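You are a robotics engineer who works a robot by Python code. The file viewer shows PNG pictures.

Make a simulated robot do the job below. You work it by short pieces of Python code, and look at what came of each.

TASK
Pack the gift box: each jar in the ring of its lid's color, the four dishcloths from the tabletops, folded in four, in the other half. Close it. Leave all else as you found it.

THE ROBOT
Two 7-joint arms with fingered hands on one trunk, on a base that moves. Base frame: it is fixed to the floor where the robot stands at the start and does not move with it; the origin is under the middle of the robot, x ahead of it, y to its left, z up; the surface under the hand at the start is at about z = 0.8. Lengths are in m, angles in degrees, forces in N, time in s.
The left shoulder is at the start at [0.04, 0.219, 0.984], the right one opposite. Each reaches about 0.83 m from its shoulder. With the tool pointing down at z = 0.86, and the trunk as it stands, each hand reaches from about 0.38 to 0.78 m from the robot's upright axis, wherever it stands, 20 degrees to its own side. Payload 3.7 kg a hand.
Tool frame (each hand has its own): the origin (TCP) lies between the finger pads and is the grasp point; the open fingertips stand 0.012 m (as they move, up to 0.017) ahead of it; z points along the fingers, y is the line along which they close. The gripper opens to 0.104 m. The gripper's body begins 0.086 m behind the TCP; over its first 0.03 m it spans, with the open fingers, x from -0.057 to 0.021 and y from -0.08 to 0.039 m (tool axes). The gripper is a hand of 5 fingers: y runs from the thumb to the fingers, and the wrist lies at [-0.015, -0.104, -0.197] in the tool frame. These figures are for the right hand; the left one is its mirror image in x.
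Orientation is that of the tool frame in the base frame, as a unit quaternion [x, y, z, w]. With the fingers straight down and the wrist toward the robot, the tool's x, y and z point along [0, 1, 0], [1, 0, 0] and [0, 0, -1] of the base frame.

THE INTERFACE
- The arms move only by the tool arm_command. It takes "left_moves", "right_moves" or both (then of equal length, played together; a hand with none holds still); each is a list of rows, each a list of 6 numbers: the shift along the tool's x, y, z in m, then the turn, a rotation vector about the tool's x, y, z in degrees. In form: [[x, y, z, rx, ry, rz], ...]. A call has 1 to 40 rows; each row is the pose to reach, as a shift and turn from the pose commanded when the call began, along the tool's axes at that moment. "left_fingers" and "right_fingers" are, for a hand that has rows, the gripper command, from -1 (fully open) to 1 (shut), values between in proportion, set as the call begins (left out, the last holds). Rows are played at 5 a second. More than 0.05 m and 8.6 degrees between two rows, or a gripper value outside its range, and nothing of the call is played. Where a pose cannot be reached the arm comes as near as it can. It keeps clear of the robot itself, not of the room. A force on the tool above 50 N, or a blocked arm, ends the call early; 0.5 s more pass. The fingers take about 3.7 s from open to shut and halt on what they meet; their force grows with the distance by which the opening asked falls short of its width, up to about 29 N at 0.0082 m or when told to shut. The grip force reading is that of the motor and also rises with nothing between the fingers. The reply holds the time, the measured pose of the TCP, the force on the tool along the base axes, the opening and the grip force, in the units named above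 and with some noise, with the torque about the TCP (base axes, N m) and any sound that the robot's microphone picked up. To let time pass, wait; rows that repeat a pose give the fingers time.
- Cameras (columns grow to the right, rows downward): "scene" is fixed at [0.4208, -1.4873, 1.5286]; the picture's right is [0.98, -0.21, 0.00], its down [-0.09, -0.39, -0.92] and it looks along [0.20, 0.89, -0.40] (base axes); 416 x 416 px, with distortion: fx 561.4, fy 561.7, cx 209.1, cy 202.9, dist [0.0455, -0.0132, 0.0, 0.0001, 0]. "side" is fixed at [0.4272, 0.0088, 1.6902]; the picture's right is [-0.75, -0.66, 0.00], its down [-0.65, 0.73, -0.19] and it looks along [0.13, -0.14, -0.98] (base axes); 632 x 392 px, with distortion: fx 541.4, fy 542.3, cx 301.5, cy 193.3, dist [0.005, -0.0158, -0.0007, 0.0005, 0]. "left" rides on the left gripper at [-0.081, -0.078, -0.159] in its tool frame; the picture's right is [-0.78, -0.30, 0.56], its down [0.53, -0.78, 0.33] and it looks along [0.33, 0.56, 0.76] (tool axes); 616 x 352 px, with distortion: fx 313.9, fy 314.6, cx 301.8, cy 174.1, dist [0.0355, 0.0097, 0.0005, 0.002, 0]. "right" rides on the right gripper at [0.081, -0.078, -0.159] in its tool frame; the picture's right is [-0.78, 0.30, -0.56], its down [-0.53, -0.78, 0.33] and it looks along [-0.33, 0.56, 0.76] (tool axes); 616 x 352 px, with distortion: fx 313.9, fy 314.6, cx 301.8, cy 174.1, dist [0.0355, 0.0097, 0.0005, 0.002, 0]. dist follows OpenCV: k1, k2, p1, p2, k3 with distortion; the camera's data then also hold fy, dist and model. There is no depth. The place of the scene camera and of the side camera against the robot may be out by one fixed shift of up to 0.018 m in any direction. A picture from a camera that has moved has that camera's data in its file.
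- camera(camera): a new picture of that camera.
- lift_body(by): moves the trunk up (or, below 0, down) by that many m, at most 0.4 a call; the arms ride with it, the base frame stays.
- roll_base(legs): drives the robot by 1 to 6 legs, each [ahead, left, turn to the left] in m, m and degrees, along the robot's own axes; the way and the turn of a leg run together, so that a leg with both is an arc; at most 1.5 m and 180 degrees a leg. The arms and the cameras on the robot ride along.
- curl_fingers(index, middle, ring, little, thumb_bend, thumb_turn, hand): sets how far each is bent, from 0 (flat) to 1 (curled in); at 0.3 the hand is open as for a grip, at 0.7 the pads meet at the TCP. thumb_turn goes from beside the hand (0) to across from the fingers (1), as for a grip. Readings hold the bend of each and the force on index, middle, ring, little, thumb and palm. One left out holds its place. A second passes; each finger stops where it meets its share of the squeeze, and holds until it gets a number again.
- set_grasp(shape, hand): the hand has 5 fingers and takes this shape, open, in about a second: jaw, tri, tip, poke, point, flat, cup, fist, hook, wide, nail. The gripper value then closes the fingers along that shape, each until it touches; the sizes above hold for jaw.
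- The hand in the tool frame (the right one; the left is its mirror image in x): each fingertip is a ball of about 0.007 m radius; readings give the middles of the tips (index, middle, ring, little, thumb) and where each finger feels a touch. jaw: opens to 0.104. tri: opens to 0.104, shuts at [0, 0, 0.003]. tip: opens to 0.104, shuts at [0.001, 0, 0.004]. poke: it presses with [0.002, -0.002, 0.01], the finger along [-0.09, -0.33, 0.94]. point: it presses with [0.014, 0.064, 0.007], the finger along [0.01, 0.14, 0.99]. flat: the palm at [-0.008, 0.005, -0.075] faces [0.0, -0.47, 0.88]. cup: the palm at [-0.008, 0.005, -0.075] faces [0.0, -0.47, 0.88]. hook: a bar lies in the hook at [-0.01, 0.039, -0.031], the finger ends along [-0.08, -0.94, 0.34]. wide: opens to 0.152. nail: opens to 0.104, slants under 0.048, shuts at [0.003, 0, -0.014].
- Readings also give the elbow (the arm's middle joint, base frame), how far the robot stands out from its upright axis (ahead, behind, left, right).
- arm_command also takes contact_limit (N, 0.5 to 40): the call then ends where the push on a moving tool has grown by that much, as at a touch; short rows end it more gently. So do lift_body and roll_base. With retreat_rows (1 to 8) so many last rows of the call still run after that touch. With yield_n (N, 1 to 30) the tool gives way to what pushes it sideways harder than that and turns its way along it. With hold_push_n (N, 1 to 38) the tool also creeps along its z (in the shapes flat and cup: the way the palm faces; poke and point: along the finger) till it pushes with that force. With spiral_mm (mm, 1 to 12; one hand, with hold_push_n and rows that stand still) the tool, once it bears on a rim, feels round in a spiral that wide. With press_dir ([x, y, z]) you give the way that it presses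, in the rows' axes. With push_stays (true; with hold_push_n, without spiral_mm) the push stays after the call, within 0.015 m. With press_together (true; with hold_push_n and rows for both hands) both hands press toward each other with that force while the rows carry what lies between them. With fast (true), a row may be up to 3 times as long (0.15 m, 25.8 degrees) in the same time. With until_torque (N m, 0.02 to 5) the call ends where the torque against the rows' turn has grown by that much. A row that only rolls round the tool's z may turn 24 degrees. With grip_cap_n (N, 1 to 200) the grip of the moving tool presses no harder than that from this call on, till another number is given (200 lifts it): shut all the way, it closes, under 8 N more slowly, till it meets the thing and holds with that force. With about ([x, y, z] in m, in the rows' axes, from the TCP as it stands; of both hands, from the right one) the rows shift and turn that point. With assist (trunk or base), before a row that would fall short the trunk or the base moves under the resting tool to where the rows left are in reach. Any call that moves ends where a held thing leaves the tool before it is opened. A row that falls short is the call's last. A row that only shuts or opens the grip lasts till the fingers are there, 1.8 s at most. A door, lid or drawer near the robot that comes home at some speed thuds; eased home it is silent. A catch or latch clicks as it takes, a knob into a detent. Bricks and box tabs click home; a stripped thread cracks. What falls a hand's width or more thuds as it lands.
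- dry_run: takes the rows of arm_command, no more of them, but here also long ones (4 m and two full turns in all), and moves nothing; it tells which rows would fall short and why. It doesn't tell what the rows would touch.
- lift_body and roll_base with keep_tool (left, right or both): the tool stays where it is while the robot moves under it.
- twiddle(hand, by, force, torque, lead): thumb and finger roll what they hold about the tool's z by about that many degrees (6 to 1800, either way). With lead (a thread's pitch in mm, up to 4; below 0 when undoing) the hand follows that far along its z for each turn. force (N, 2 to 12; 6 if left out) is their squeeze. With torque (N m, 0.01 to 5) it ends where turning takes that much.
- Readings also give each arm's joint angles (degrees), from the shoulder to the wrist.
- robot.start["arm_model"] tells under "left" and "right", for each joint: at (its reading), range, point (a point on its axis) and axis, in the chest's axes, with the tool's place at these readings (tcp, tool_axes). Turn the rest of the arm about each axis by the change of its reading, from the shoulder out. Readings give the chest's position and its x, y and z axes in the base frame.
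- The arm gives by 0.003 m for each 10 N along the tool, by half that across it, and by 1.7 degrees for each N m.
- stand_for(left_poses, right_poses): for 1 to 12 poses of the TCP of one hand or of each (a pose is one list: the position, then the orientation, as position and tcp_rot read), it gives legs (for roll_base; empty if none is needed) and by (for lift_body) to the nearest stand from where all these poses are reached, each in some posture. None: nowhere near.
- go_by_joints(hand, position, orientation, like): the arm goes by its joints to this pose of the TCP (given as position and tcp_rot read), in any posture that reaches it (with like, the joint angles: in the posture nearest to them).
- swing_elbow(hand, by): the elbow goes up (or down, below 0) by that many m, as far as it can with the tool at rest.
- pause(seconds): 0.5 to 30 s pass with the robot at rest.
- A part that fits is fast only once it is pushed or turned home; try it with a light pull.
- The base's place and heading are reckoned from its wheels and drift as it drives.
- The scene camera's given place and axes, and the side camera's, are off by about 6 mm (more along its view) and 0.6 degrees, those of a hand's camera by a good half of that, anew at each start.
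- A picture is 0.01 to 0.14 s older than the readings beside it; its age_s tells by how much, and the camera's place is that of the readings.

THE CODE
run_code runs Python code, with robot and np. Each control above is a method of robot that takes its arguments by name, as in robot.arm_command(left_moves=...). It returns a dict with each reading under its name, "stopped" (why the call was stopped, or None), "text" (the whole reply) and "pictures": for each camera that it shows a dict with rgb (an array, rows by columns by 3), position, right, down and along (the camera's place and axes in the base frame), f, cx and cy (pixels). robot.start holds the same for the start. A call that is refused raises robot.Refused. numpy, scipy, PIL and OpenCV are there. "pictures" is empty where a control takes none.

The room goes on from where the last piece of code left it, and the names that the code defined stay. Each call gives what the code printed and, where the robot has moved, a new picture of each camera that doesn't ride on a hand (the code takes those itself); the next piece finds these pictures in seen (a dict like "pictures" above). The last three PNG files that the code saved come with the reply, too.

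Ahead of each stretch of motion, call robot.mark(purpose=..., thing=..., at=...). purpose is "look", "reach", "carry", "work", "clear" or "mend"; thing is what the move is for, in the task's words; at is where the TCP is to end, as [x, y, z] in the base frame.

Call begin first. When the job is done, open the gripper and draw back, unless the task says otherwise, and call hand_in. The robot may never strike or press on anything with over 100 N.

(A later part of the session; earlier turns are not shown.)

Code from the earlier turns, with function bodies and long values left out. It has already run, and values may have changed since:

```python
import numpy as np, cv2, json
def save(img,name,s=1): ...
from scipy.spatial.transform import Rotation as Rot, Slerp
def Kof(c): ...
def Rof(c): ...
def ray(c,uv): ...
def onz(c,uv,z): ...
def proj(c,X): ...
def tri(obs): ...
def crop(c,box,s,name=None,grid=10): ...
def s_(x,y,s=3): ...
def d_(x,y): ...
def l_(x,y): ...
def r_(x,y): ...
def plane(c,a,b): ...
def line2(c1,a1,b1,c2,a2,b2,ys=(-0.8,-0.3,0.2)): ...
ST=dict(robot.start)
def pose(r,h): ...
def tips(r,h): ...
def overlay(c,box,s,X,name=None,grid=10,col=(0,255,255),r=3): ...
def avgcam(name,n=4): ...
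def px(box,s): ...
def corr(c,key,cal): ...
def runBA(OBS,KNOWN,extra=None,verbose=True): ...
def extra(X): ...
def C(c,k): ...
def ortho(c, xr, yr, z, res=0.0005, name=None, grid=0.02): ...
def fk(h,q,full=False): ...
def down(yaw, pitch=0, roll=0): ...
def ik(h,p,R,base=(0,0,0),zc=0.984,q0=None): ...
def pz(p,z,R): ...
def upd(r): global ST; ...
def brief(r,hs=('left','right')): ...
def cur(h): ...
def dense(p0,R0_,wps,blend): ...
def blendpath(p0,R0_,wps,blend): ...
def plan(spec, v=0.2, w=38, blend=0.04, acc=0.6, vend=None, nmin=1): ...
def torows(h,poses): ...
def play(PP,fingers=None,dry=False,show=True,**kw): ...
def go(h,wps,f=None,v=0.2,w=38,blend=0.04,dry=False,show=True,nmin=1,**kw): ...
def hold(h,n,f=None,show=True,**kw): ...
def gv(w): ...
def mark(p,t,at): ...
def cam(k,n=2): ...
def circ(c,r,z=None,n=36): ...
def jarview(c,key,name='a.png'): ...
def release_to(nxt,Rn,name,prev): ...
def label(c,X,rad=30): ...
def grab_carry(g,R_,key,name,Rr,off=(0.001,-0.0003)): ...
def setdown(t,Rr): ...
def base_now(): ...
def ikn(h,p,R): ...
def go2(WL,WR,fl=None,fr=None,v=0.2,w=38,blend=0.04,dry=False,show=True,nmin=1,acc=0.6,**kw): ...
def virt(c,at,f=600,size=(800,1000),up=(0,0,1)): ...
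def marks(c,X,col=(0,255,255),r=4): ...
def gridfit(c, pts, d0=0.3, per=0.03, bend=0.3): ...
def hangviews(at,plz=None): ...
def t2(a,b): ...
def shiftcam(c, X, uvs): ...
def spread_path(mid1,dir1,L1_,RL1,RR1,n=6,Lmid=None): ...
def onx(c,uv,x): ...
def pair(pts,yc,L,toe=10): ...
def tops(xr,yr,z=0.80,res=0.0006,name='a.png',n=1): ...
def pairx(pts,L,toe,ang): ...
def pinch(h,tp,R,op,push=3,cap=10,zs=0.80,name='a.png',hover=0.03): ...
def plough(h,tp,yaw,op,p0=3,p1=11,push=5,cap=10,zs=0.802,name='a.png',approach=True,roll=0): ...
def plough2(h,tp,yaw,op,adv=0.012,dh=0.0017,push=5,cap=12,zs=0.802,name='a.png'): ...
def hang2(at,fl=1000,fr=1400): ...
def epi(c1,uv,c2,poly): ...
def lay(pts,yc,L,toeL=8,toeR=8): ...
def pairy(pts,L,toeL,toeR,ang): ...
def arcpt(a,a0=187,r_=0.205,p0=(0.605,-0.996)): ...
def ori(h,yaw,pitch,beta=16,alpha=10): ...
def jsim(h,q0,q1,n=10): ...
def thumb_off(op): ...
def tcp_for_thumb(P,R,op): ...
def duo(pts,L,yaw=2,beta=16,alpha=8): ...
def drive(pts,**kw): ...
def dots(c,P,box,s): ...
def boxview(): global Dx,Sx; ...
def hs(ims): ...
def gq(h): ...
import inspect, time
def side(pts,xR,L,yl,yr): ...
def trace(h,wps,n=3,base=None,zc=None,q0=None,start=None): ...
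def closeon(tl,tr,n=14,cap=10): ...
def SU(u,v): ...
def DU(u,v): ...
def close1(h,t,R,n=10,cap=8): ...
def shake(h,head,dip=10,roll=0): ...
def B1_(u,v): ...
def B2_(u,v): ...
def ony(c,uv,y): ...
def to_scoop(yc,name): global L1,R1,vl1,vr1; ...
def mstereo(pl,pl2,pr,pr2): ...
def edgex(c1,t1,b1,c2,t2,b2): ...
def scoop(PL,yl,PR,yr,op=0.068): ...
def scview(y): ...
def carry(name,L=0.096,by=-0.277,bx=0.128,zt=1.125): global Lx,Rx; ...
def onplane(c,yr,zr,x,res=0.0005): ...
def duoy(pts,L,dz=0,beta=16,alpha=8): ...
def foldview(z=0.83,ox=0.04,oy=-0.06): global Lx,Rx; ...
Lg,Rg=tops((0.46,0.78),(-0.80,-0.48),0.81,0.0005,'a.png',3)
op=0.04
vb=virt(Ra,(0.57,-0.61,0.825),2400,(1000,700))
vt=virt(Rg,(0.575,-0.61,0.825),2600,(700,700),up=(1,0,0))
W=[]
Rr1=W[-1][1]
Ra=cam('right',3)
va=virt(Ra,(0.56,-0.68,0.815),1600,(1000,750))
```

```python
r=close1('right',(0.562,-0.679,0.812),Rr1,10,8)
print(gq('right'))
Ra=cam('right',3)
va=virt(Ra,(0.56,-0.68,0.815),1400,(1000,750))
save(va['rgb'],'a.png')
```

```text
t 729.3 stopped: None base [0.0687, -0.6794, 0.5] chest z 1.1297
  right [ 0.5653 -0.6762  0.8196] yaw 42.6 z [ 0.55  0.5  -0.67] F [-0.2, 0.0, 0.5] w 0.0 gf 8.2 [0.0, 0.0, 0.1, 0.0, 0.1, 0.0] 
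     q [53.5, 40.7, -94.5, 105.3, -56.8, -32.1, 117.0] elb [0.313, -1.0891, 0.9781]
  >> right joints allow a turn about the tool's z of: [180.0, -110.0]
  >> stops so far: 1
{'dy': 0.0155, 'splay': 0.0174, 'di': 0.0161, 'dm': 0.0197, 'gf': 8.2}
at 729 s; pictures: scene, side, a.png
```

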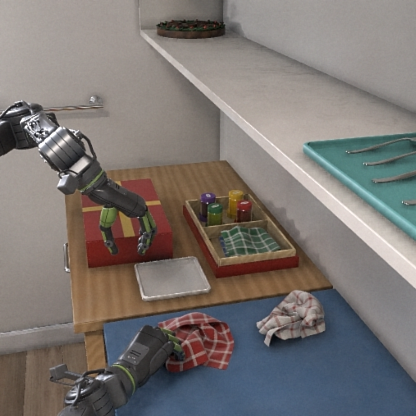

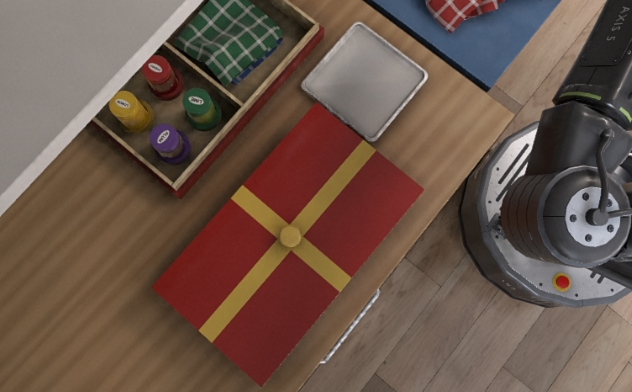

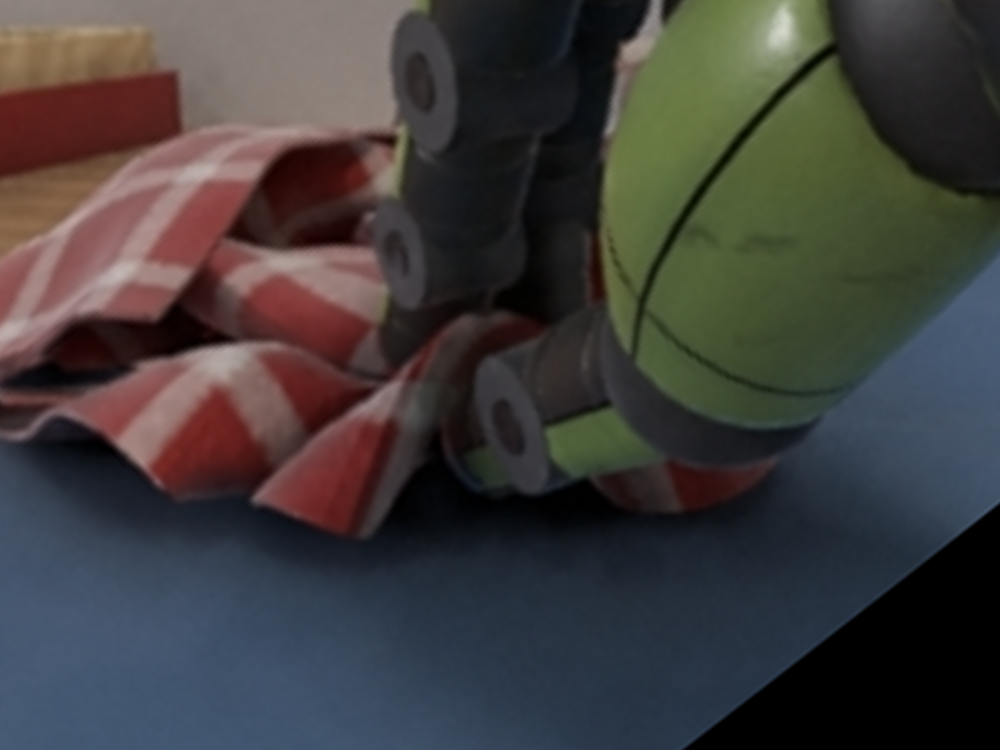

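```python
WR=[((0.575,-0.675,0.90),down(38,38)),((0.59,-0.69,1.06),down(28,18)),((0.594,-0.717,1.215),down(20,4))]
p0,R0_l=cur('left');R1_=shake('left',-62,14);sl=Slerp([0,1],Rot.concatenate([R0_l,R1_]))
WL=[((0.515,-0.55,1.0),sl(0.15)),((0.515,-0.54,1.0),sl(0.55)),((0.52,-0.56,1.0),R1_)]
trace('left',WL,4);trace('right',WR,4)
d=go2(WL,WR,dry=True);assert 'every row' in d['text']
mark('carry','red dishcloth',[0.594,-0.717,1.215])
r=go2(WL,WR,v=0.15)
time.sleep(3)
print(gq('right'))
vl,vr=hang2((0.594,-0.717,1.02),650,700)
S=cam('scene',2);save(crop(S,(110,100,290,416),3,None,20),'b.png')
```

```text
left [ 0.515 -0.55   1.   ] [ 94.  54. -82. 128.  63. -75.  76.] 0 [ 0.31 -0.21  1.15]
left [ 0.515 -0.54   1.   ] [ 78.  70. -78. 136.  45. -50. 104.] 0 [ 0.23 -0.17  1.11]
left [ 0.52 -0.56  1.  ] [ 46.  68. -67. 140.  -8. -45. 160.] 0 [ 0.21 -0.17  1.04]
right [ 0.575 -0.675  0.9  ] [  79.   40. -105.  117.  -13.  -41.   97.] 0 [ 0.36 -1.09  1.08]
right [ 0.59 -0.69  1.06] [ 118.   33. -108.  112.   60.  -49.   70.] 0 [ 0.36 -1.05  1.26]
right [ 0.594 -0.717  1.215] [130.  24. -97.  83.  99. -73.  42.] 0 [ 0.34 -1.01  1.32]
14 every row is in reach
left fingertips at the last pose, as now bent (base frame): [[0.545, -0.553, 1.004], [0.542, -0.55, 0.988], [0.539, -0.542, 0.972], [0.534, -0.528, 0.962], [0.498, -0.575, 0.999]]
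right fingertips at the last pose, as now bent (base frame): [[0.594, -0.709, 1.211], [0.601, -0.726, 1.21], [0.603, -0.743, 1.214], [0.608, -0.756, 1.227], [0.582, -0.721, 1.21]]
t 733.4 stopped: None base [0.0687, -0.6794, 0.5] chest z 1.1299
  left [ 0.5204 -0.56    0.9991] yaw 28.1 z [ 0.46 -0.86 -0.24] F [0.0, -0.6, -2.3] w 0.0337 gf 0.0 [0.0, 0.1, 0.0, 0.0, 0.0, 0.0] 
     q [48.6, 68.1, -69.5, 139.8, -8.5, -45.6, 161.4] elb [0.2121, -0.1718, 1.0459]
  right [ 0.5932 -0.7172  1.2143] yaw 20.1 z [ 0.07  0.02 -1.  ] F [0.2, 0.3, -0.3] w 0.0 gf 8.4 [0.0, 0.1, 0.0, 0.1, 0.0, 0.1] 
     q [132.8, 24.4, -100.1, 83.5, 101.0, -70.9, 41.6] elb [0.3301, -1.0099, 1.3298]
  >> left joints allow a turn about the tool's z of: [40.0, -90.0]
  >> right joints allow a turn about the tool's z of: [100.0, -90.0]
  >> stops so far: 1
{'dy': 0.0137, 'splay': 0.0192, 'di': 0.0163, 'dm': 0.0174, 'gf': 8.4}
at 735 s; pictures: scene, side, a.png, b.png
```

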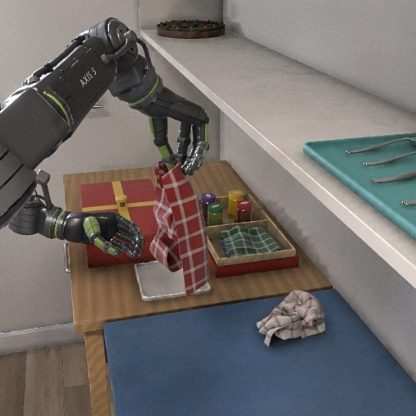

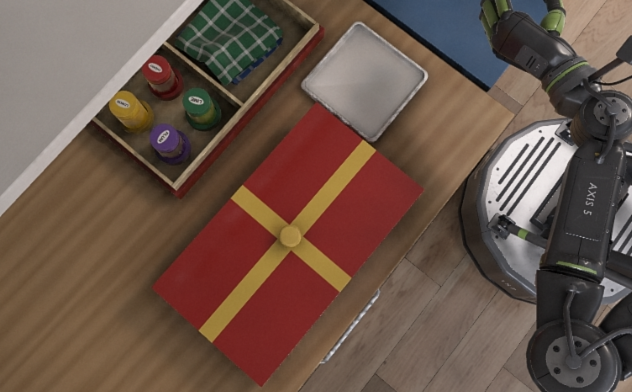

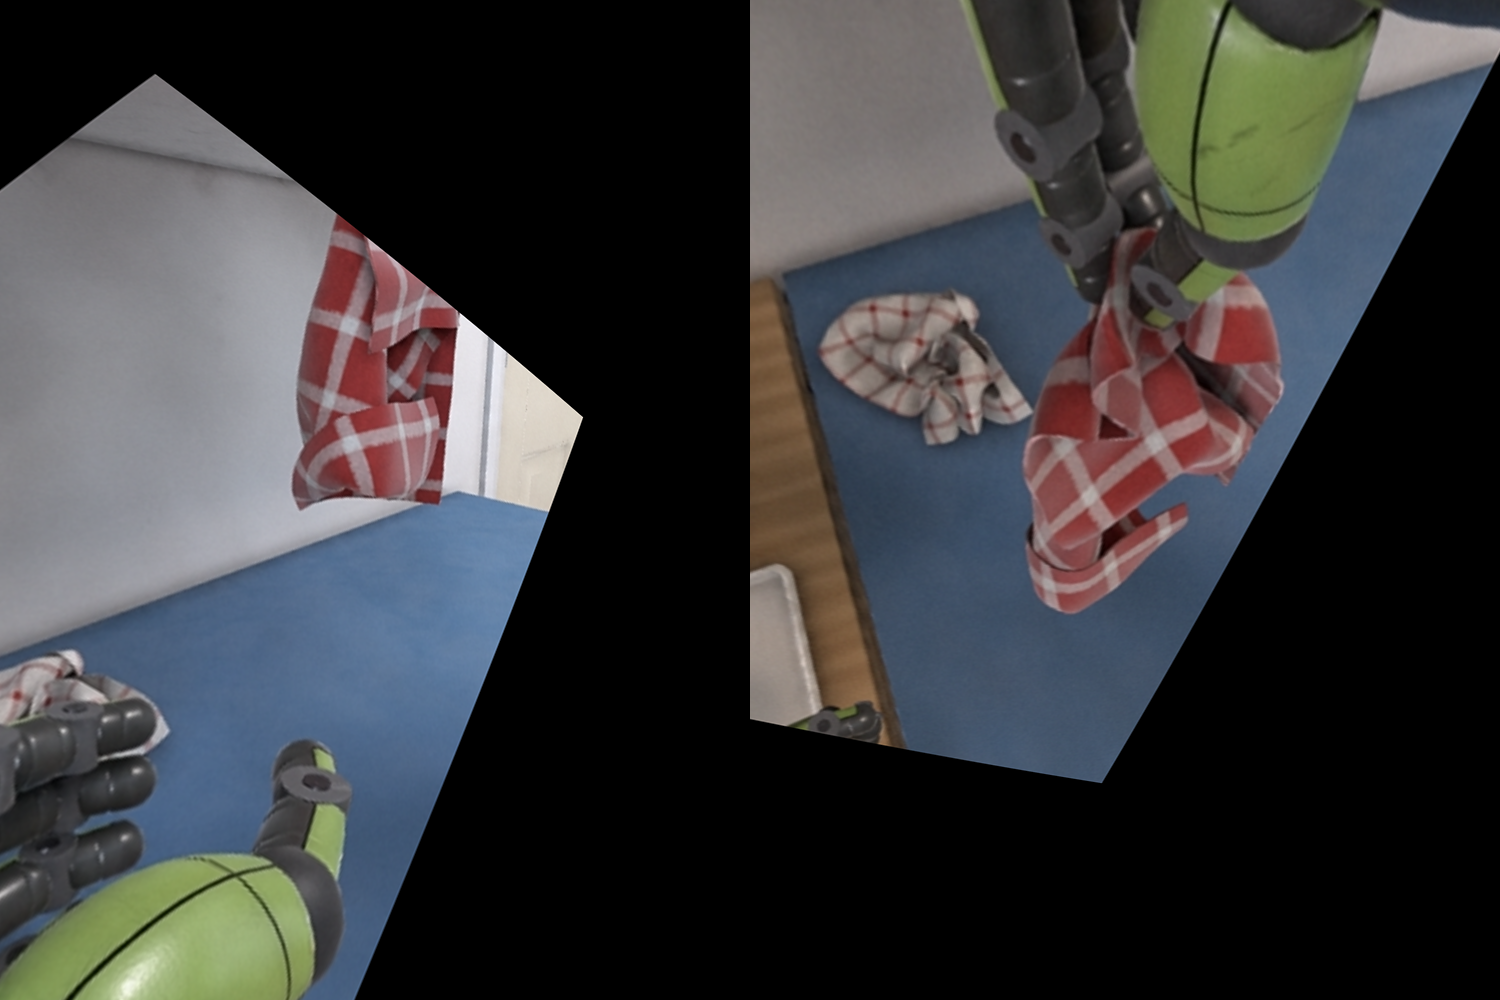

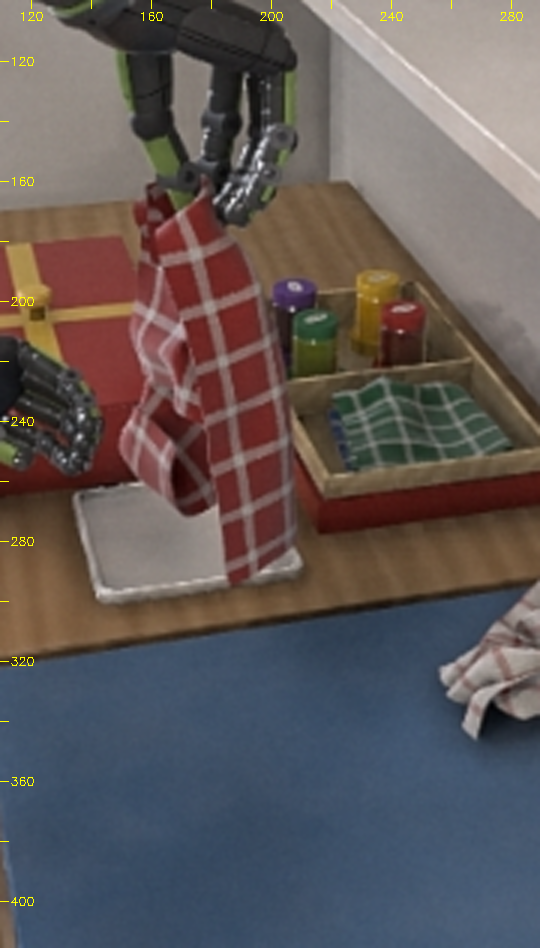

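```python
S=cam('scene',5);Lx=cam('left',3);Rx=cam('right',3)
T=tips(ST,'right');Tl=tips(ST,'left');print(proj(S,T).round(1),proj(S,Tl).round(1))
vl=virt(Lx,(0.594,-0.73,1.07),1500,(700,900))
save(np.hstack([crop(S,(100,150,220,300),6,None,10),vl['rgb']]),'a.png')
vr=virt(Rx,(0.58,-0.72,1.05),1300,(800,800));save(vr['rgb'],'b.png')
```

```text
[[200.  176.6]
 [205.8 180.6]
 [209.9 183.1]
 [216.4 177.2]
 [194.4 180.5]] [[158.3 251.1]
 [156.7 258. ]
 [155.  263.4]
 [151.7 264.7]
 [135.4 262.2]]
at 735 s; pictures: a.png, b.png
```

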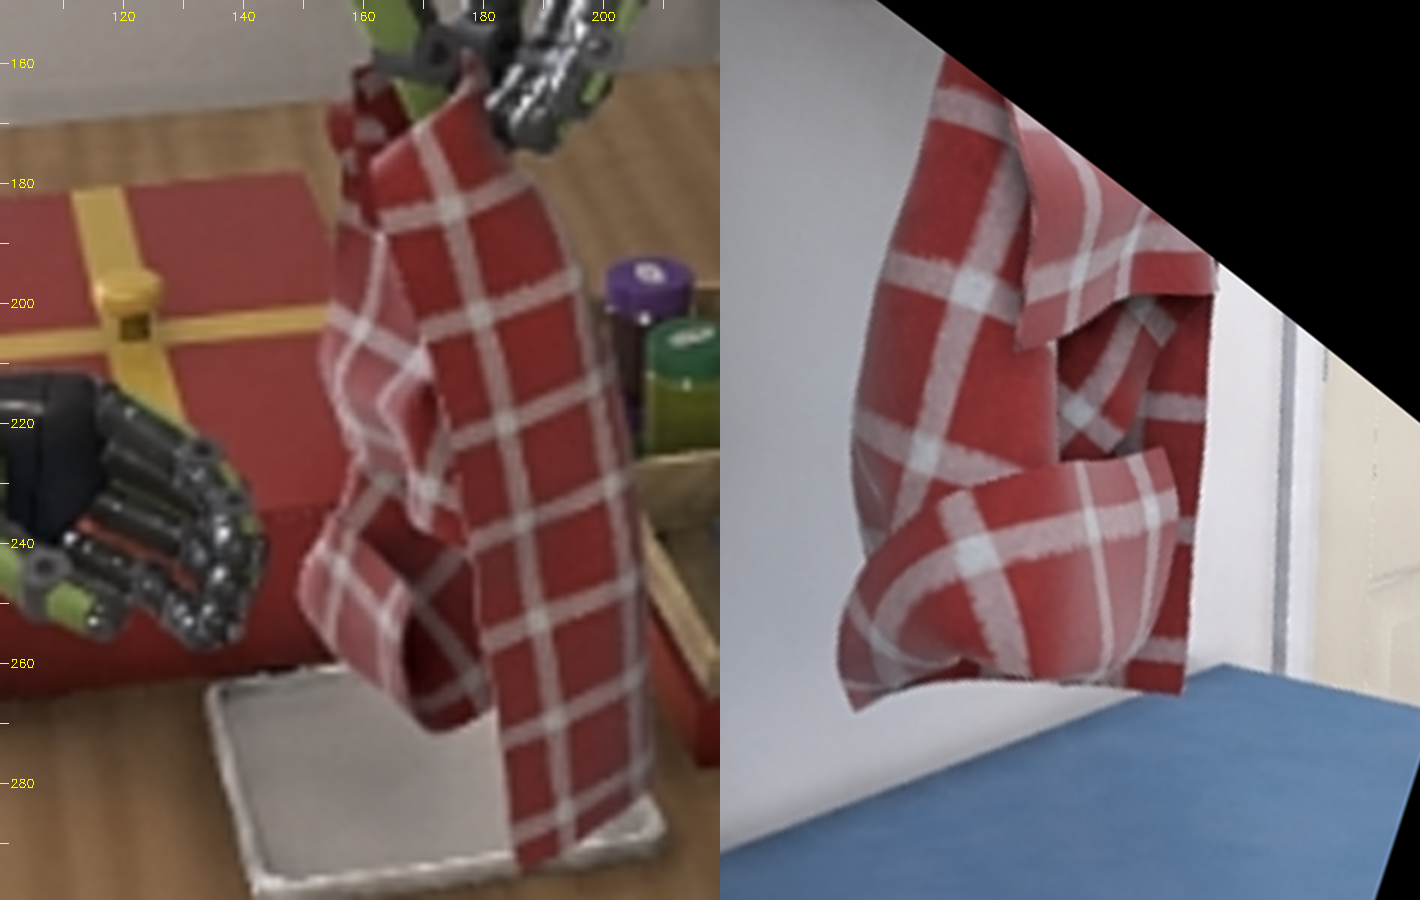

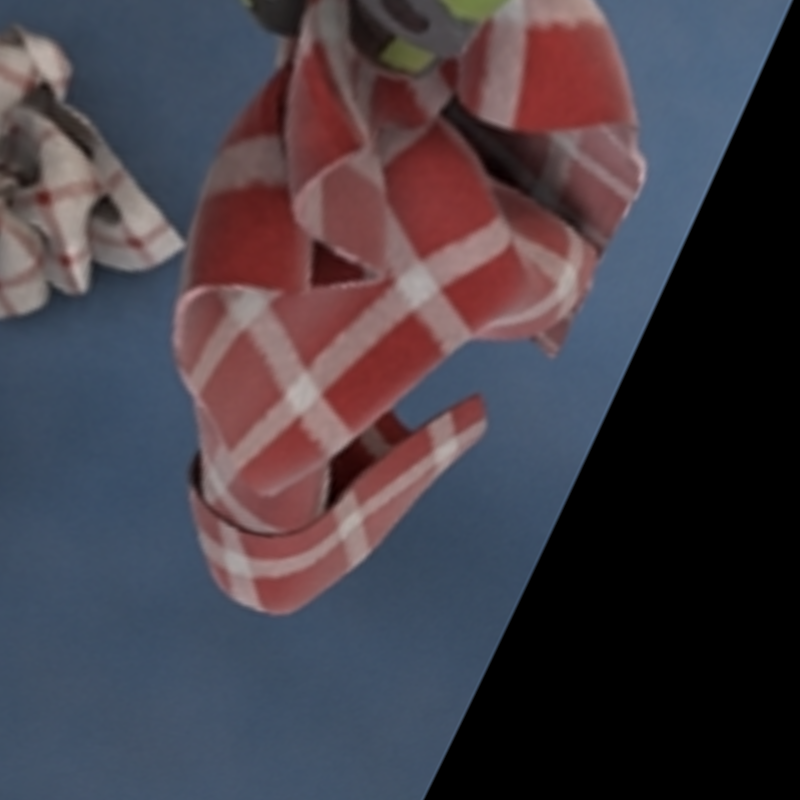

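```python
Ss=shiftcam(S,np.array([Tl[4],Tl[0],Tl[1],Tl[2],T[3]]),[(116.5,252),(140,241),(138.5,248),(136.5,253.5),(190.5,169.5)])
print('A',tri([(Ss,(186.5,294.5)),(vl,(463,694))]),tri([(vl,(463,694)),(vr,(552,355))]),tri([(Ss,(186.5,294.5)),(vr,(552,355))]))
for k,us,ul in [('e9',(185,289),(466,653)),('e8',(183,273),(472,528)),('e7',(180.5,255),(485,409)),('D',(168.5,249),(445,450)),('b2',(207,282),(135,710))]:
    X,e=tri([(Ss,us),(vl,ul)]);print(k,X.round(4),e[0],proj(vr,X).round(0))
poly=[(463,694),(400,688),(300,682),(200,690),(135,710)]
for us in [(194.5,290.5),(200,287),(205,283.5)]: print(epi(Ss,us,vl,poly))
```

```text
shift [ 0.0313 -0.0157 -0.0134]
A (array([ 0.5909, -0.7629,  1.011 ]), [0.005, 0.005]) (array([ 0.5889, -0.7719,  1.0054]), [0.003, 0.003]) (array([ 0.588 , -0.7702,  1.0184]), [0.0052, 0.0052])
e9 [ 0.5892 -0.7621  1.0213] 0.0045 [[518. 343.]]
e8 [ 0.5872 -0.7623  1.0513] 0.0038 [[532. 307.]]
e7 [ 0.5837 -0.7603  1.0809] 0.0053 [[544. 274.]]
D [ 0.5706 -0.7272  1.0759] 0.0046 [[445. 385.]]
b2 [ 0.6408 -0.7117  1.0036] 0.0036 [[287. 291.]]
(array([ 0.6103, -0.747 ,  1.01  ]), 0.0001, array([342., 685.]))
(array([ 0.621 , -0.7391,  1.0101]), 0.0, array([286., 683.]))
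(array([ 0.6316, -0.7292,  1.0092]), 0.0, array([225., 688.]))
at 735 s; pictures: none, as the robot has not moved
```

```python
WR=[((0.615,-0.715,1.215),down(-58,4))]
Rh=shake('left',-47,8)
WL=[((0.515,-0.635,1.04),Rh)]
trace('right',WR,6);trace('left',WL+[((0.578,-0.732,1.028),Rh)],4)
d=go2(WL,WR,dry=True);assert 'every row' in d['text']
mark('reach','red dishcloth',[0.515,-0.635,1.04])
r=go2(WL,WR,v=0.1,w=32)
time.sleep(3)
print(gq('right'))
S=cam('scene',4);Lx=cam('left',3);Rx=cam('right',3)
vl=virt(Lx,(0.59,-0.72,1.06),1300,(700,900))
save(np.hstack([crop(S,(110,170,230,320),6,None,10),vl['rgb']]),'a.png')
vr=virt(Rx,(0.59,-0.71,1.05),1100,(800,800));save(vr['rgb'],'b.png')
T=tips(ST,'right');Tl=tips(ST,'left');print(proj(S,T).round(1),proj(S,Tl).round(1))
```

```text
right [ 0.615 -0.715  1.215] [ 134.   -9. -118.   45.  102. -108.   96.] 0 [ 0.34 -0.83  1.34]
left [ 0.515 -0.635  1.04 ] [ 65.  38. -88. 141. -17. -92. 169.] 10.4 [ 0.34 -0.28  1.02]
left [ 0.578 -0.732  1.028] [ 67.  20. -87. 120. -14. -89. 168.] 0 [ 0.39 -0.37  1.01]
13 every row is in reach
left fingertips at the last pose, as now bent (base frame): [[0.537, -0.622, 1.045], [0.534, -0.62, 1.028], [0.531, -0.615, 1.012], [0.523, -0.604, 1.0], [0.498, -0.655, 1.039]]
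right fingertips at the last pose, as now bent (base frame): [[0.622, -0.714, 1.211], [0.606, -0.723, 1.211], [0.59, -0.73, 1.214], [0.579, -0.738, 1.227], [0.609, -0.707, 1.21]]
t 737.7 stopped: None base [0.0687, -0.6794, 0.5] chest z 1.1307
  left [ 0.5148 -0.6354  1.0395] yaw 42.9 z [ 0.67 -0.73 -0.14] F [0.2, -0.5, -2.6] w 0.0337 gf 0.2 [0.1, 0.1, 0.1, 0.0, 0.0, 0.0] 
     q [45.3, 35.6, -67.7, 142.6, -20.1, -86.8, 151.8] elb [0.303, -0.289, 0.9481]
  right [ 0.6143 -0.7151  1.2151] yaw -57.8 z [ 0.04 -0.06 -1.  ] F [-0.1, 0.4, 1.1] w 0.0 gf 8.1 [0.0, 0.0, 0.0, 0.1, 0.0, 0.0] 
     q [131.7, -7.3, -111.2, 46.8, 95.5, -110.7, 97.1] elb [0.3469, -0.8381, 1.3342]
  >> left joints allow a turn about the tool's z of: [230.0, -70.0]
  >> right joints allow a turn about the tool's z of: [10.0, -160.0]
  >> stops so far: 1
{'dy': 0.0143, 'splay': 0.0183, 'di': 0.0172, 'dm': 0.0167, 'gf': 8.1}
[[219.1 175.9]
 [210.3 178.7]
 [200.6 180. ]
 [194.  174.3]
 [208.2 175.8]] [[158.1 249.8]
 [156.8 258. ]
 [154.9 264.9]
 [150.1 268. ]
 [138.5 264.7]]
at 738 s; pictures: scene, side, a.png, b.png
```

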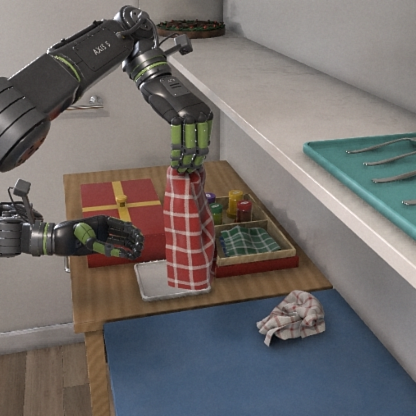

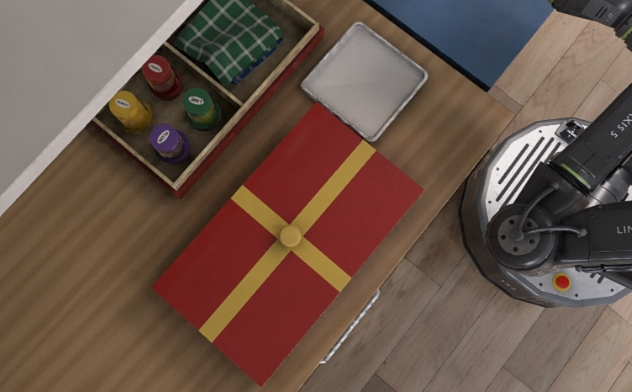

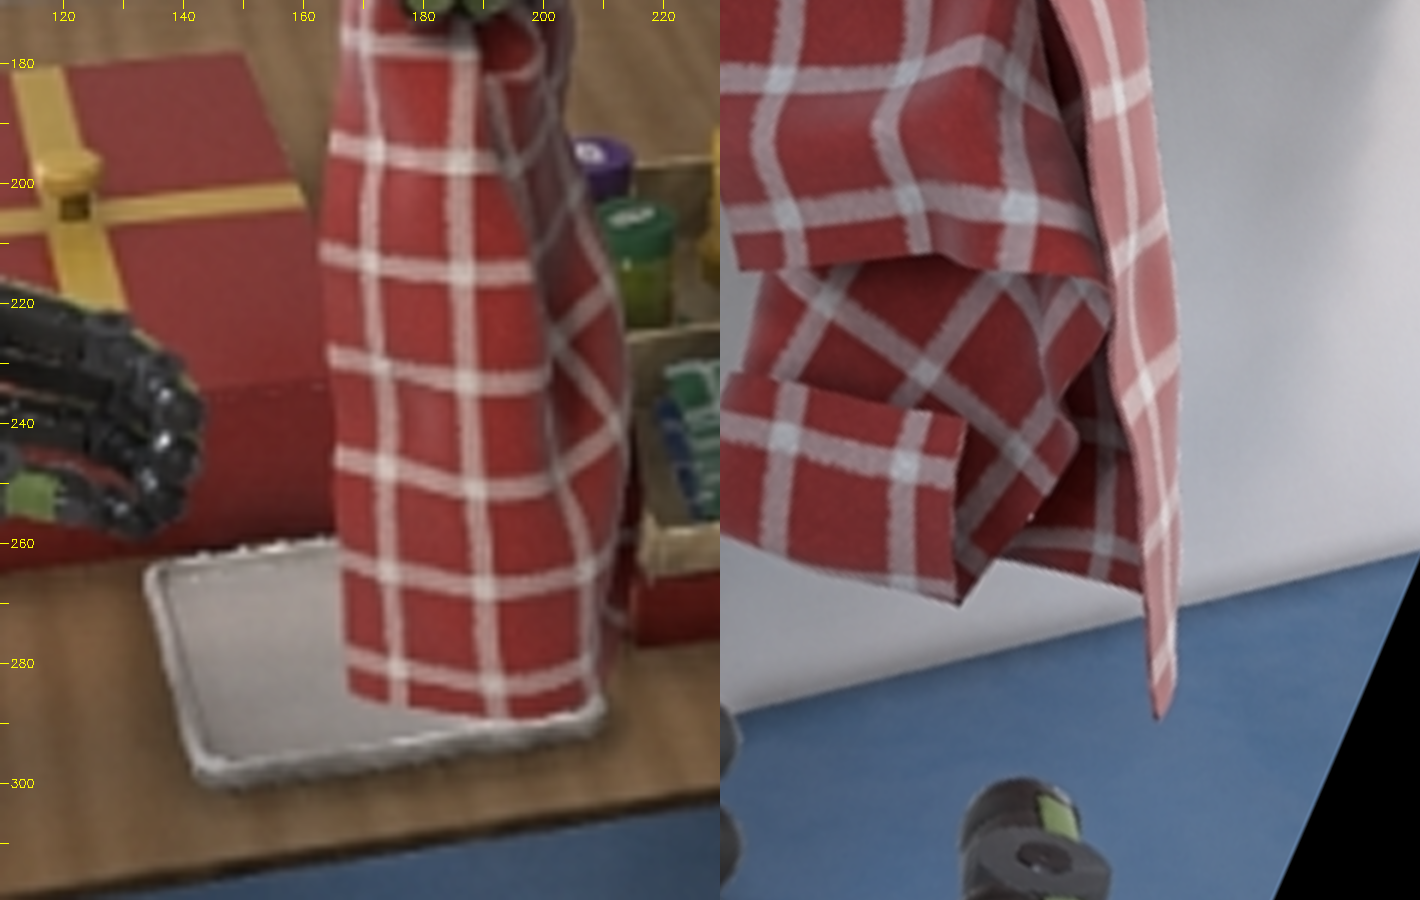

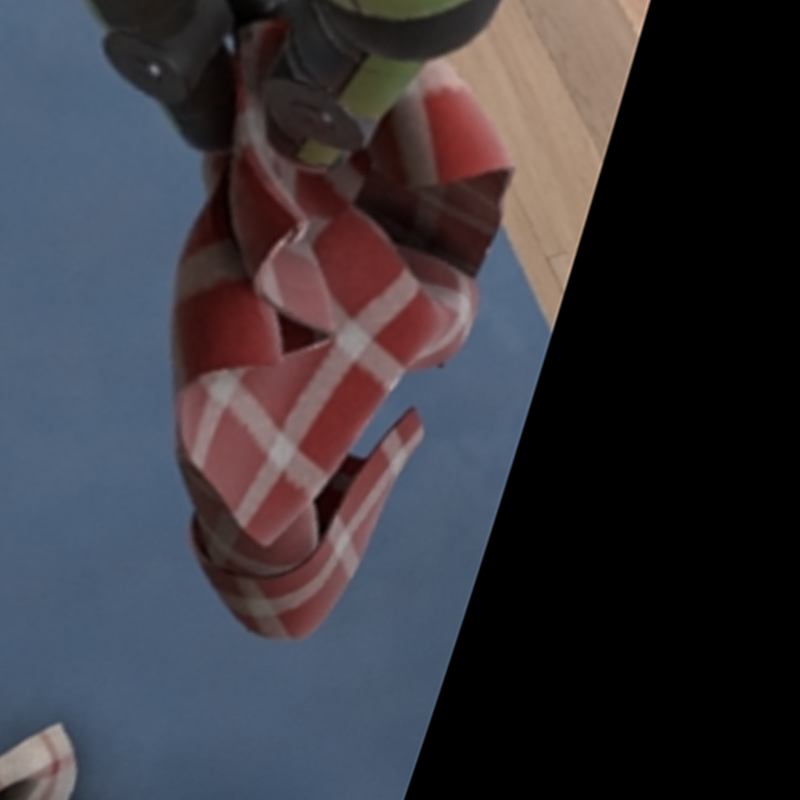

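```python
Ss=dict(S);Ss['position']=S['position']+np.array([0.030,-0.028,-0.008]);print(proj(Ss,Tl).round(1))
for k,us,ul in [('A',(167.3,285),(438,720)),('e9',(167,278.5),(433,680)),('e8',(166,263),(428,548)),('e7',(165,246),(406,410))]:
    X,e=tri([(Ss,us),(vl,ul)]);print(k,X.round(4),e[0],proj(vr,X).round(0))
for k,us,ul in [('x9',(175.5,280.5),(443,662)),('x8',(174.5,264.5),(445,525)),('x7',(173.5,247),(426,383))]:
    X,e=tri([(Ss,us),(vl,ul)]);print(k,X.round(4),e[0],proj(vr,X).round(0))
print('D',tri([(vl,(247,418)),(vr,(414,408))]),tri([(vl,(238,604)),(vr,(365,458))]))
print(vl['position'])
```

```text
[[138.9 240.2]
 [137.9 248.4]
 [136.2 255.3]
 [131.7 258.5]
 [119.  254.6]]
A [ 0.5675 -0.7257  1.0073] 0.0038 [[443. 382.]]
e9 [ 0.5674 -0.7237  1.018 ] 0.0044 [[447. 375.]]
e8 [ 0.5676 -0.7227  1.0475] 0.0036 [[451. 344.]]
e7 [ 0.5683 -0.7179  1.0769] 0.0029 [[459. 318.]]
x9 [ 0.5789 -0.733   1.0164] 0.0062 [[405. 365.]]
x8 [ 0.579  -0.7338  1.048 ] 0.0051 [[404. 325.]]
x7 [ 0.5799 -0.7299  1.079 ] 0.0038 [[407. 293.]]
D (array([ 0.5907, -0.6974,  1.0709]), [0.0015, 0.0015]) (array([ 0.6052, -0.7023,  1.0232]), [0.0025, 0.0025])
[ 0.3608 -0.582   1.1431]
at 738 s; pictures: none, as the robot has not moved
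```

```python
A=onx(vl,(438,720),0.567);print(A,onx(vl,(445,610),0.582))
Rh=shake('left',-44,3);op=0.028
pg=A+0.019*np.array([np.cos(np.radians(-38)),np.sin(np.radians(-38)),0])+[0,0,0.022];print(pg)
W=[(pg-Rh.apply([0,0,0.05]),Rh),(pg,Rh)]
trace('left',W,3);d=go('left',W,dry=True);assert 'every row' in d['text']
mark('reach','red dishcloth',pg.round(3).tolist())
r=go('left',W,f=gv(op),v=0.08,blend=0.02)
Lx=cam('left',2);vl=virt(Lx,pg,1400,(750,900));S=cam('scene',2)
save(np.hstack([crop(S,(130,220,205,310),10,None,10),vl['rgb']]),'b.png')
```

```text
[ 0.567  -0.7285  1.0034] [ 0.582  -0.7404  1.0208]
[ 0.582  -0.7402  1.0254]
left [ 0.546 -0.705  1.028] [ 46.  20. -73. 127. -32. -88. 156.] 0 [ 0.33 -0.37  0.92]
left [ 0.582 -0.74   1.025] [ 49.  14. -73. 116. -30. -84. 158.] 0 [ 0.35 -0.4   0.93]
6 every row is in reach
left fingertips at the last pose, as now bent (base frame): [[0.603, -0.725, 1.031], [0.601, -0.725, 1.014], [0.599, -0.721, 0.997], [0.591, -0.711, 0.984], [0.566, -0.761, 1.025]]
t 740.7 stopped: None base [0.0687, -0.6794, 0.5] chest z 1.1309
  left [ 0.5827 -0.7402  1.0251] yaw 46.0 z [ 0.72 -0.69 -0.05] F [0.3, -0.4, -2.4] w 0.0304 gf 0.1 [0.0, 0.0, 0.1, 0.1, 0.0, 0.0] 
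     q [42.5, 11.8, -66.5, 116.4, -33.4, -79.7, 151.1] elb [0.325, -0.412, 0.9048]
  >> left joints allow a turn about the tool's z of: [310.0, -80.0]
  >> stops so far: 1
at 741 s; pictures: scene, side, b.png
```

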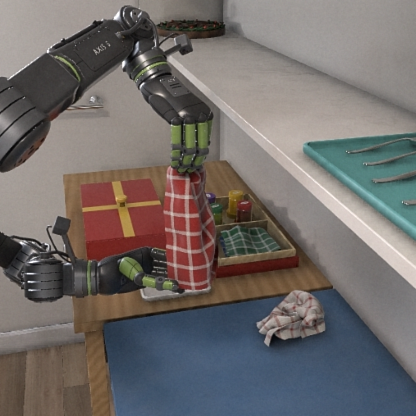

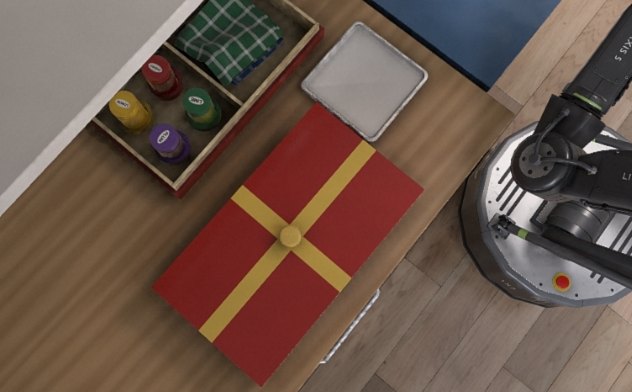

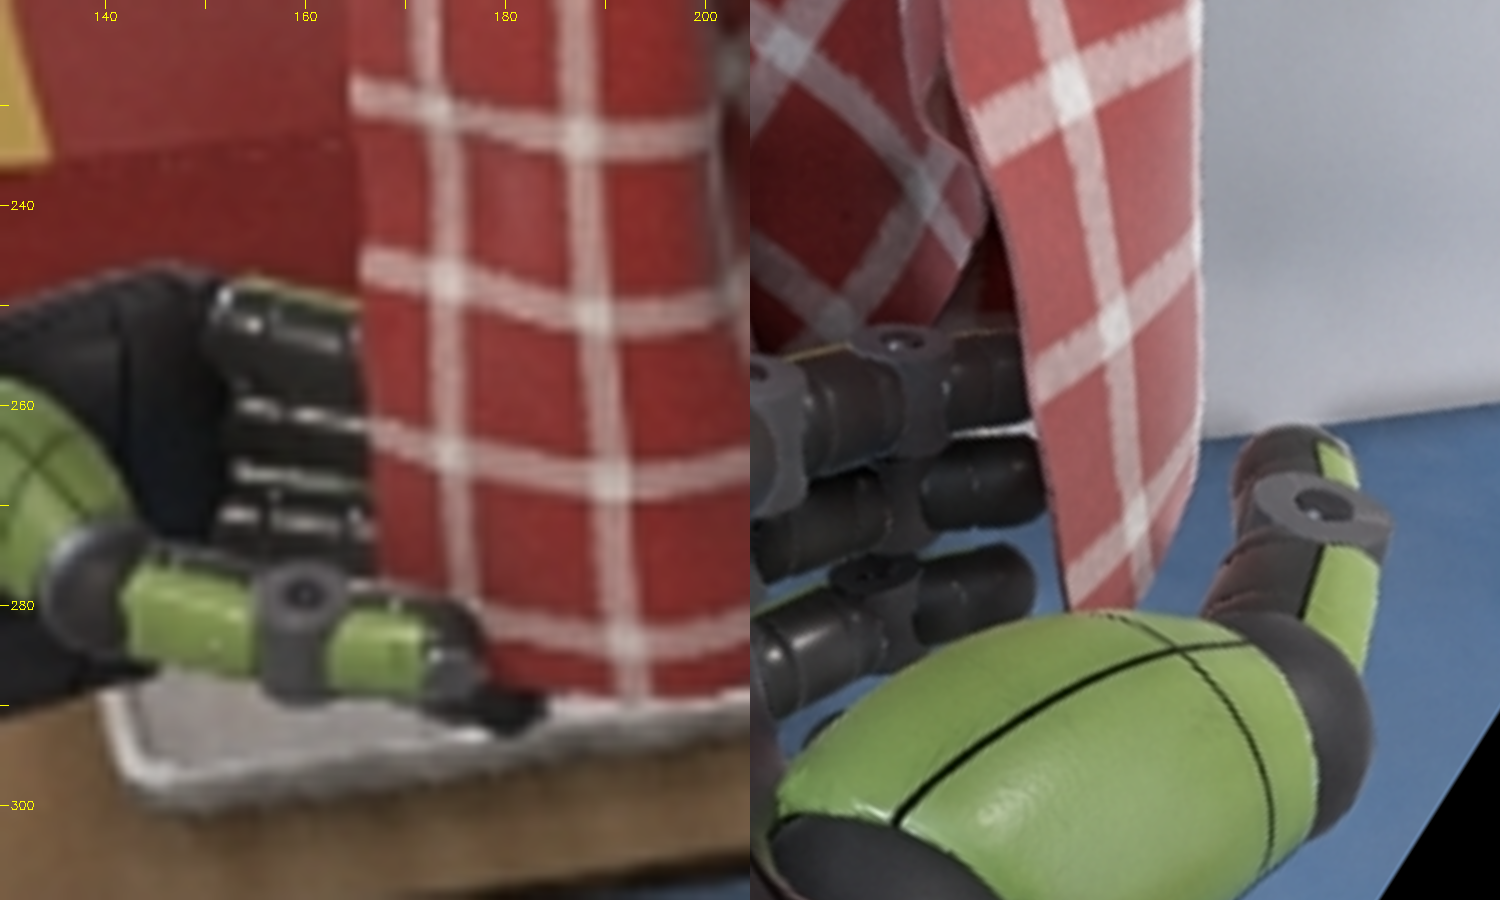

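```python
r=go('left',[(pg+Rh.apply([0,0.002,0.003]),Rh)],f=1,v=0.01,nmin=7,grip_cap_n=8)
print(gq('left'),gq('right'))
Lx=cam('left',2);vl=virt(Lx,pg,1400,(750,900));save(vl['rgb'],'b.png')
d_=np.array([-0.05,-0.93,-0.36]);d_/=np.linalg.norm(d_)
WL,WR=spread_path(np.array([0.595,-0.665,1.215])+d_*0.095,d_,0.19,down(10,6),down(10,15,25),6,0.0)
trace('left',WL,1);trace('right',WR,1)
d=go2(WL,WR,dry=True)
```

```text
t 744.1 stopped: None base [0.0687, -0.6794, 0.5] chest z 1.1308
  left [ 0.5859 -0.7415  1.0242] yaw 46.0 z [ 0.72 -0.69 -0.05] F [0.4, -0.6, -2.5] w 0.0 gf 7.9 [0.1, 0.0, 0.0, 0.0, 0.0, 0.1] 
     q [42.6, 11.6, -66.4, 115.7, -33.3, -79.3, 151.2] elb [0.325, -0.413, 0.9049]
  >> left joints allow a turn about the tool's z of: [310.0, -80.0]
  >> stops so far: 1
{'dy': 0.011, 'splay': 0.0173, 'di': 0.0147, 'dm': 0.0141, 'gf': 7.9} {'dy': 0.0143, 'splay': 0.0183, 'di': 0.0172, 'dm': 0.0167, 'gf': 7.4}
left [ 0.584 -0.712  1.037] [ 50.  18. -63. 123. -14. -85. 136.] 0 [ 0.35 -0.38  0.94]
left [ 0.584 -0.685  1.06 ] [ 59.  22. -58. 125.   6. -92. 121.] 0 [ 0.37 -0.36  0.99]
left [ 0.586 -0.665  1.092] [  70.   22.  -53.  121.   24. -100.  107.] 0 [ 0.39 -0.35  1.04]
left [ 0.588 -0.654  1.131] [  81.   19.  -51.  112.   37. -107.   93.] 0 [ 0.41 -0.37  1.1 ]
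left [ 0.592 -0.654  1.173] [  94.   14.  -54.   97.   47. -112.   80.] 0 [ 0.42 -0.4   1.17]
left [ 0.595 -0.665  1.215] [ 109.    8.  -63.   78.   58. -112.   67.] 0 [ 0.4  -0.43  1.24]
right [ 0.613 -0.753  1.223] [ 135.    7. -108.   66.   94. -102.   97.] 0 [ 0.34 -0.92  1.35]
right [ 0.61  -0.787  1.221] [ 136.   21. -106.   82.   90.  -93.   94.] 0 [ 0.32 -0.99  1.35]
right [ 0.605 -0.816  1.209] [ 135.   34. -104.   94.   87.  -83.   89.] 0 [ 0.31 -1.05  1.32]
right [ 0.599 -0.836  1.19 ] [ 133.   45. -103.  102.   84.  -73.   82.] 0 [ 0.29 -1.11  1.29]
right [ 0.592 -0.844  1.168] [ 129.   54. -102.  108.   84.  -62.   73.] 0 [ 0.27 -1.14  1.26]
right [ 0.585 -0.842  1.146] [ 124.   60. -101.  111.   87.  -50.   61.] 0 [ 0.26 -1.16  1.23]
14 every row is in reach
left fingertips at the last pose, as now bent (base frame): [[0.6, -0.67, 1.21], [0.593, -0.654, 1.211], [0.59, -0.637, 1.214], [0.587, -0.624, 1.227], [0.586, -0.666, 1.21]]
right fingertips at the last pose, as now bent (base frame): [[0.587, -0.834, 1.146], [0.59, -0.85, 1.138], [0.59, -0.867, 1.133], [0.591, -0.885, 1.139], [0.576, -0.842, 1.14]]
at 744 s; pictures: scene, side, b.png
```

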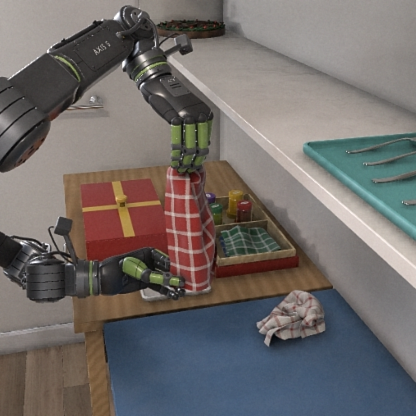

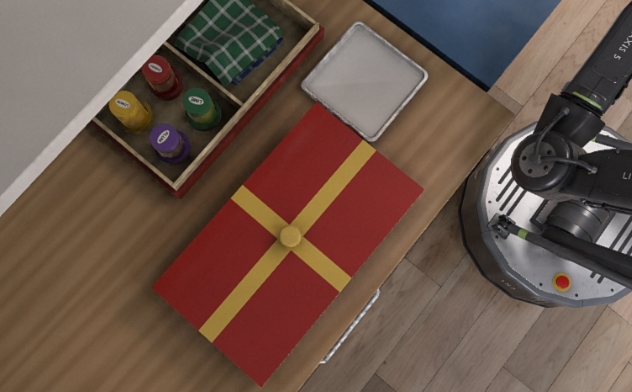

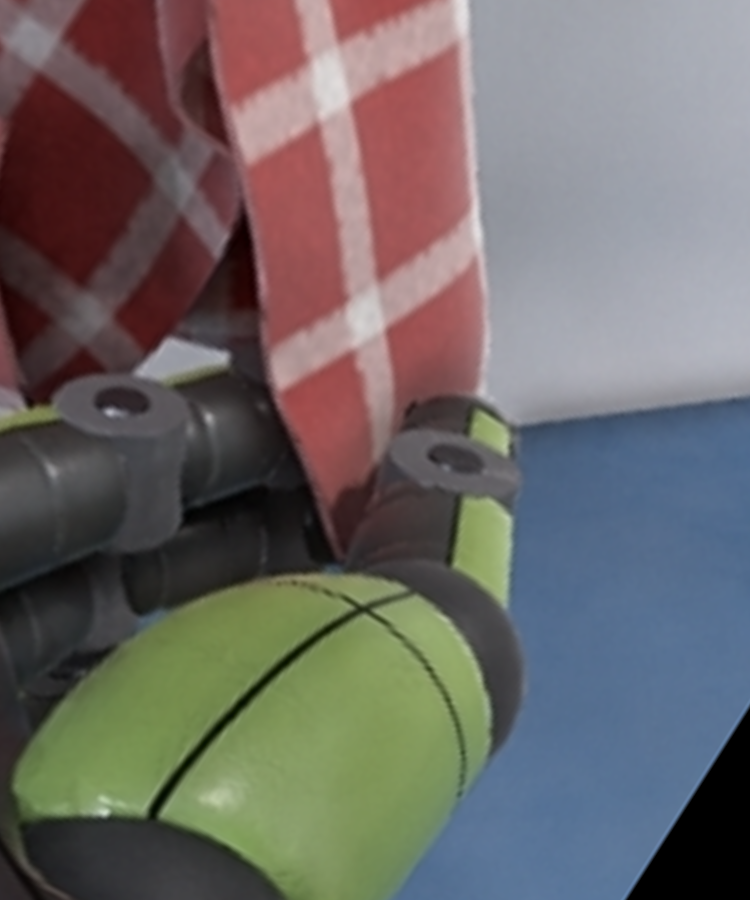

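```python
mark('carry','red dishcloth',[0.595,-0.665,1.215])
r=go2(WL,WR,v=0.13,w=36)
print(gq('left'),gq('right'))
S1=cam('scene',1)
assert gq('left')['gf']>6
mark('reach','red dishcloth',[0.535,-0.83,1.01])
r=hold('right',3,f=gv(0.036),show=False)
p0,R0_r=cur('right');R1_=shake('right',66,14);sl=Slerp([0,1],Rot.concatenate([R0_r,R1_]))
W=[((0.56,-0.865,1.10),sl(0.4)),((0.535,-0.83,1.01),R1_)]
r=go('right',W,v=0.15)
time.sleep(3)
print(gq('left'))
vl,vr=hang2((0.595,-0.665,1.02),700,650)
S=cam('scene',2);save(np.hstack([crop(S1,(110,100,290,416),3,None,20),crop(S,(110,100,290,416),3,None,20)]),'b.png')
```

```text
t 747.4 stopped: None base [0.0687, -0.6794, 0.5] chest z 1.1297
  left [ 0.5936 -0.6674  1.215 ] yaw 9.9 z [ 0.1   0.02 -1.  ] F [-0.4, -4.5, -2.1] w 0.0 gf 7.6 [0.0, 0.0, 0.0, 0.0, 0.0, 0.0] 
     q [114.6, 9.7, -71.1, 78.2, 66.1, -107.1, 69.6] elb [0.391, -0.423, 1.2678]
  right [ 0.5845 -0.844   1.1469] yaw 3.3 z [ 0.19  0.45 -0.87] F [0.1, 2.6, 2.0] w 0.0 gf 7.8 [0.1, 0.1, 0.0, 0.0, 0.0, 0.0] 
     q [119.7, 61.0, -95.5, 111.7, 85.4, -52.5, 61.4] elb [0.2601, -1.1647, 1.2129]
  >> left joints allow a turn about the tool's z of: [120.0, -60.0]
  >> right joints allow a turn about the tool's z of: [160.0, -180.0]
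  >> stops so far: 1
{'dy': 0.0097, 'splay': 0.017, 'di': 0.0134, 'dm': 0.0135, 'gf': 7.6} {'dy': 0.0119, 'splay': 0.0172, 'di': 0.0135, 'dm': 0.0167, 'gf': 7.8}
t 752.2 stopped: None base [0.0687, -0.6794, 0.5] chest z 1.1298
  right [ 0.5349 -0.8293  1.0091] yaw -24.1 z [ 0.4   0.89 -0.24] F [-0.2, 0.0, 0.8] w 0.0343 gf 0.0 [0.0, 0.0, 0.1, 0.0, 0.0, 0.0] 
     q [65.9, 76.8, -84.8, 134.9, -10.7, -30.9, 170.7] elb [0.195, -1.202, 1.094]
  >> right joints allow a turn about the tool's z of: [160.0, -40.0]
  >> stops so far: 1
{'dy': 0.0096, 'splay': 0.0169, 'di': 0.0132, 'dm': 0.0135, 'gf': 8.6}
at 756 s; pictures: scene, side, a.png, b.png
```

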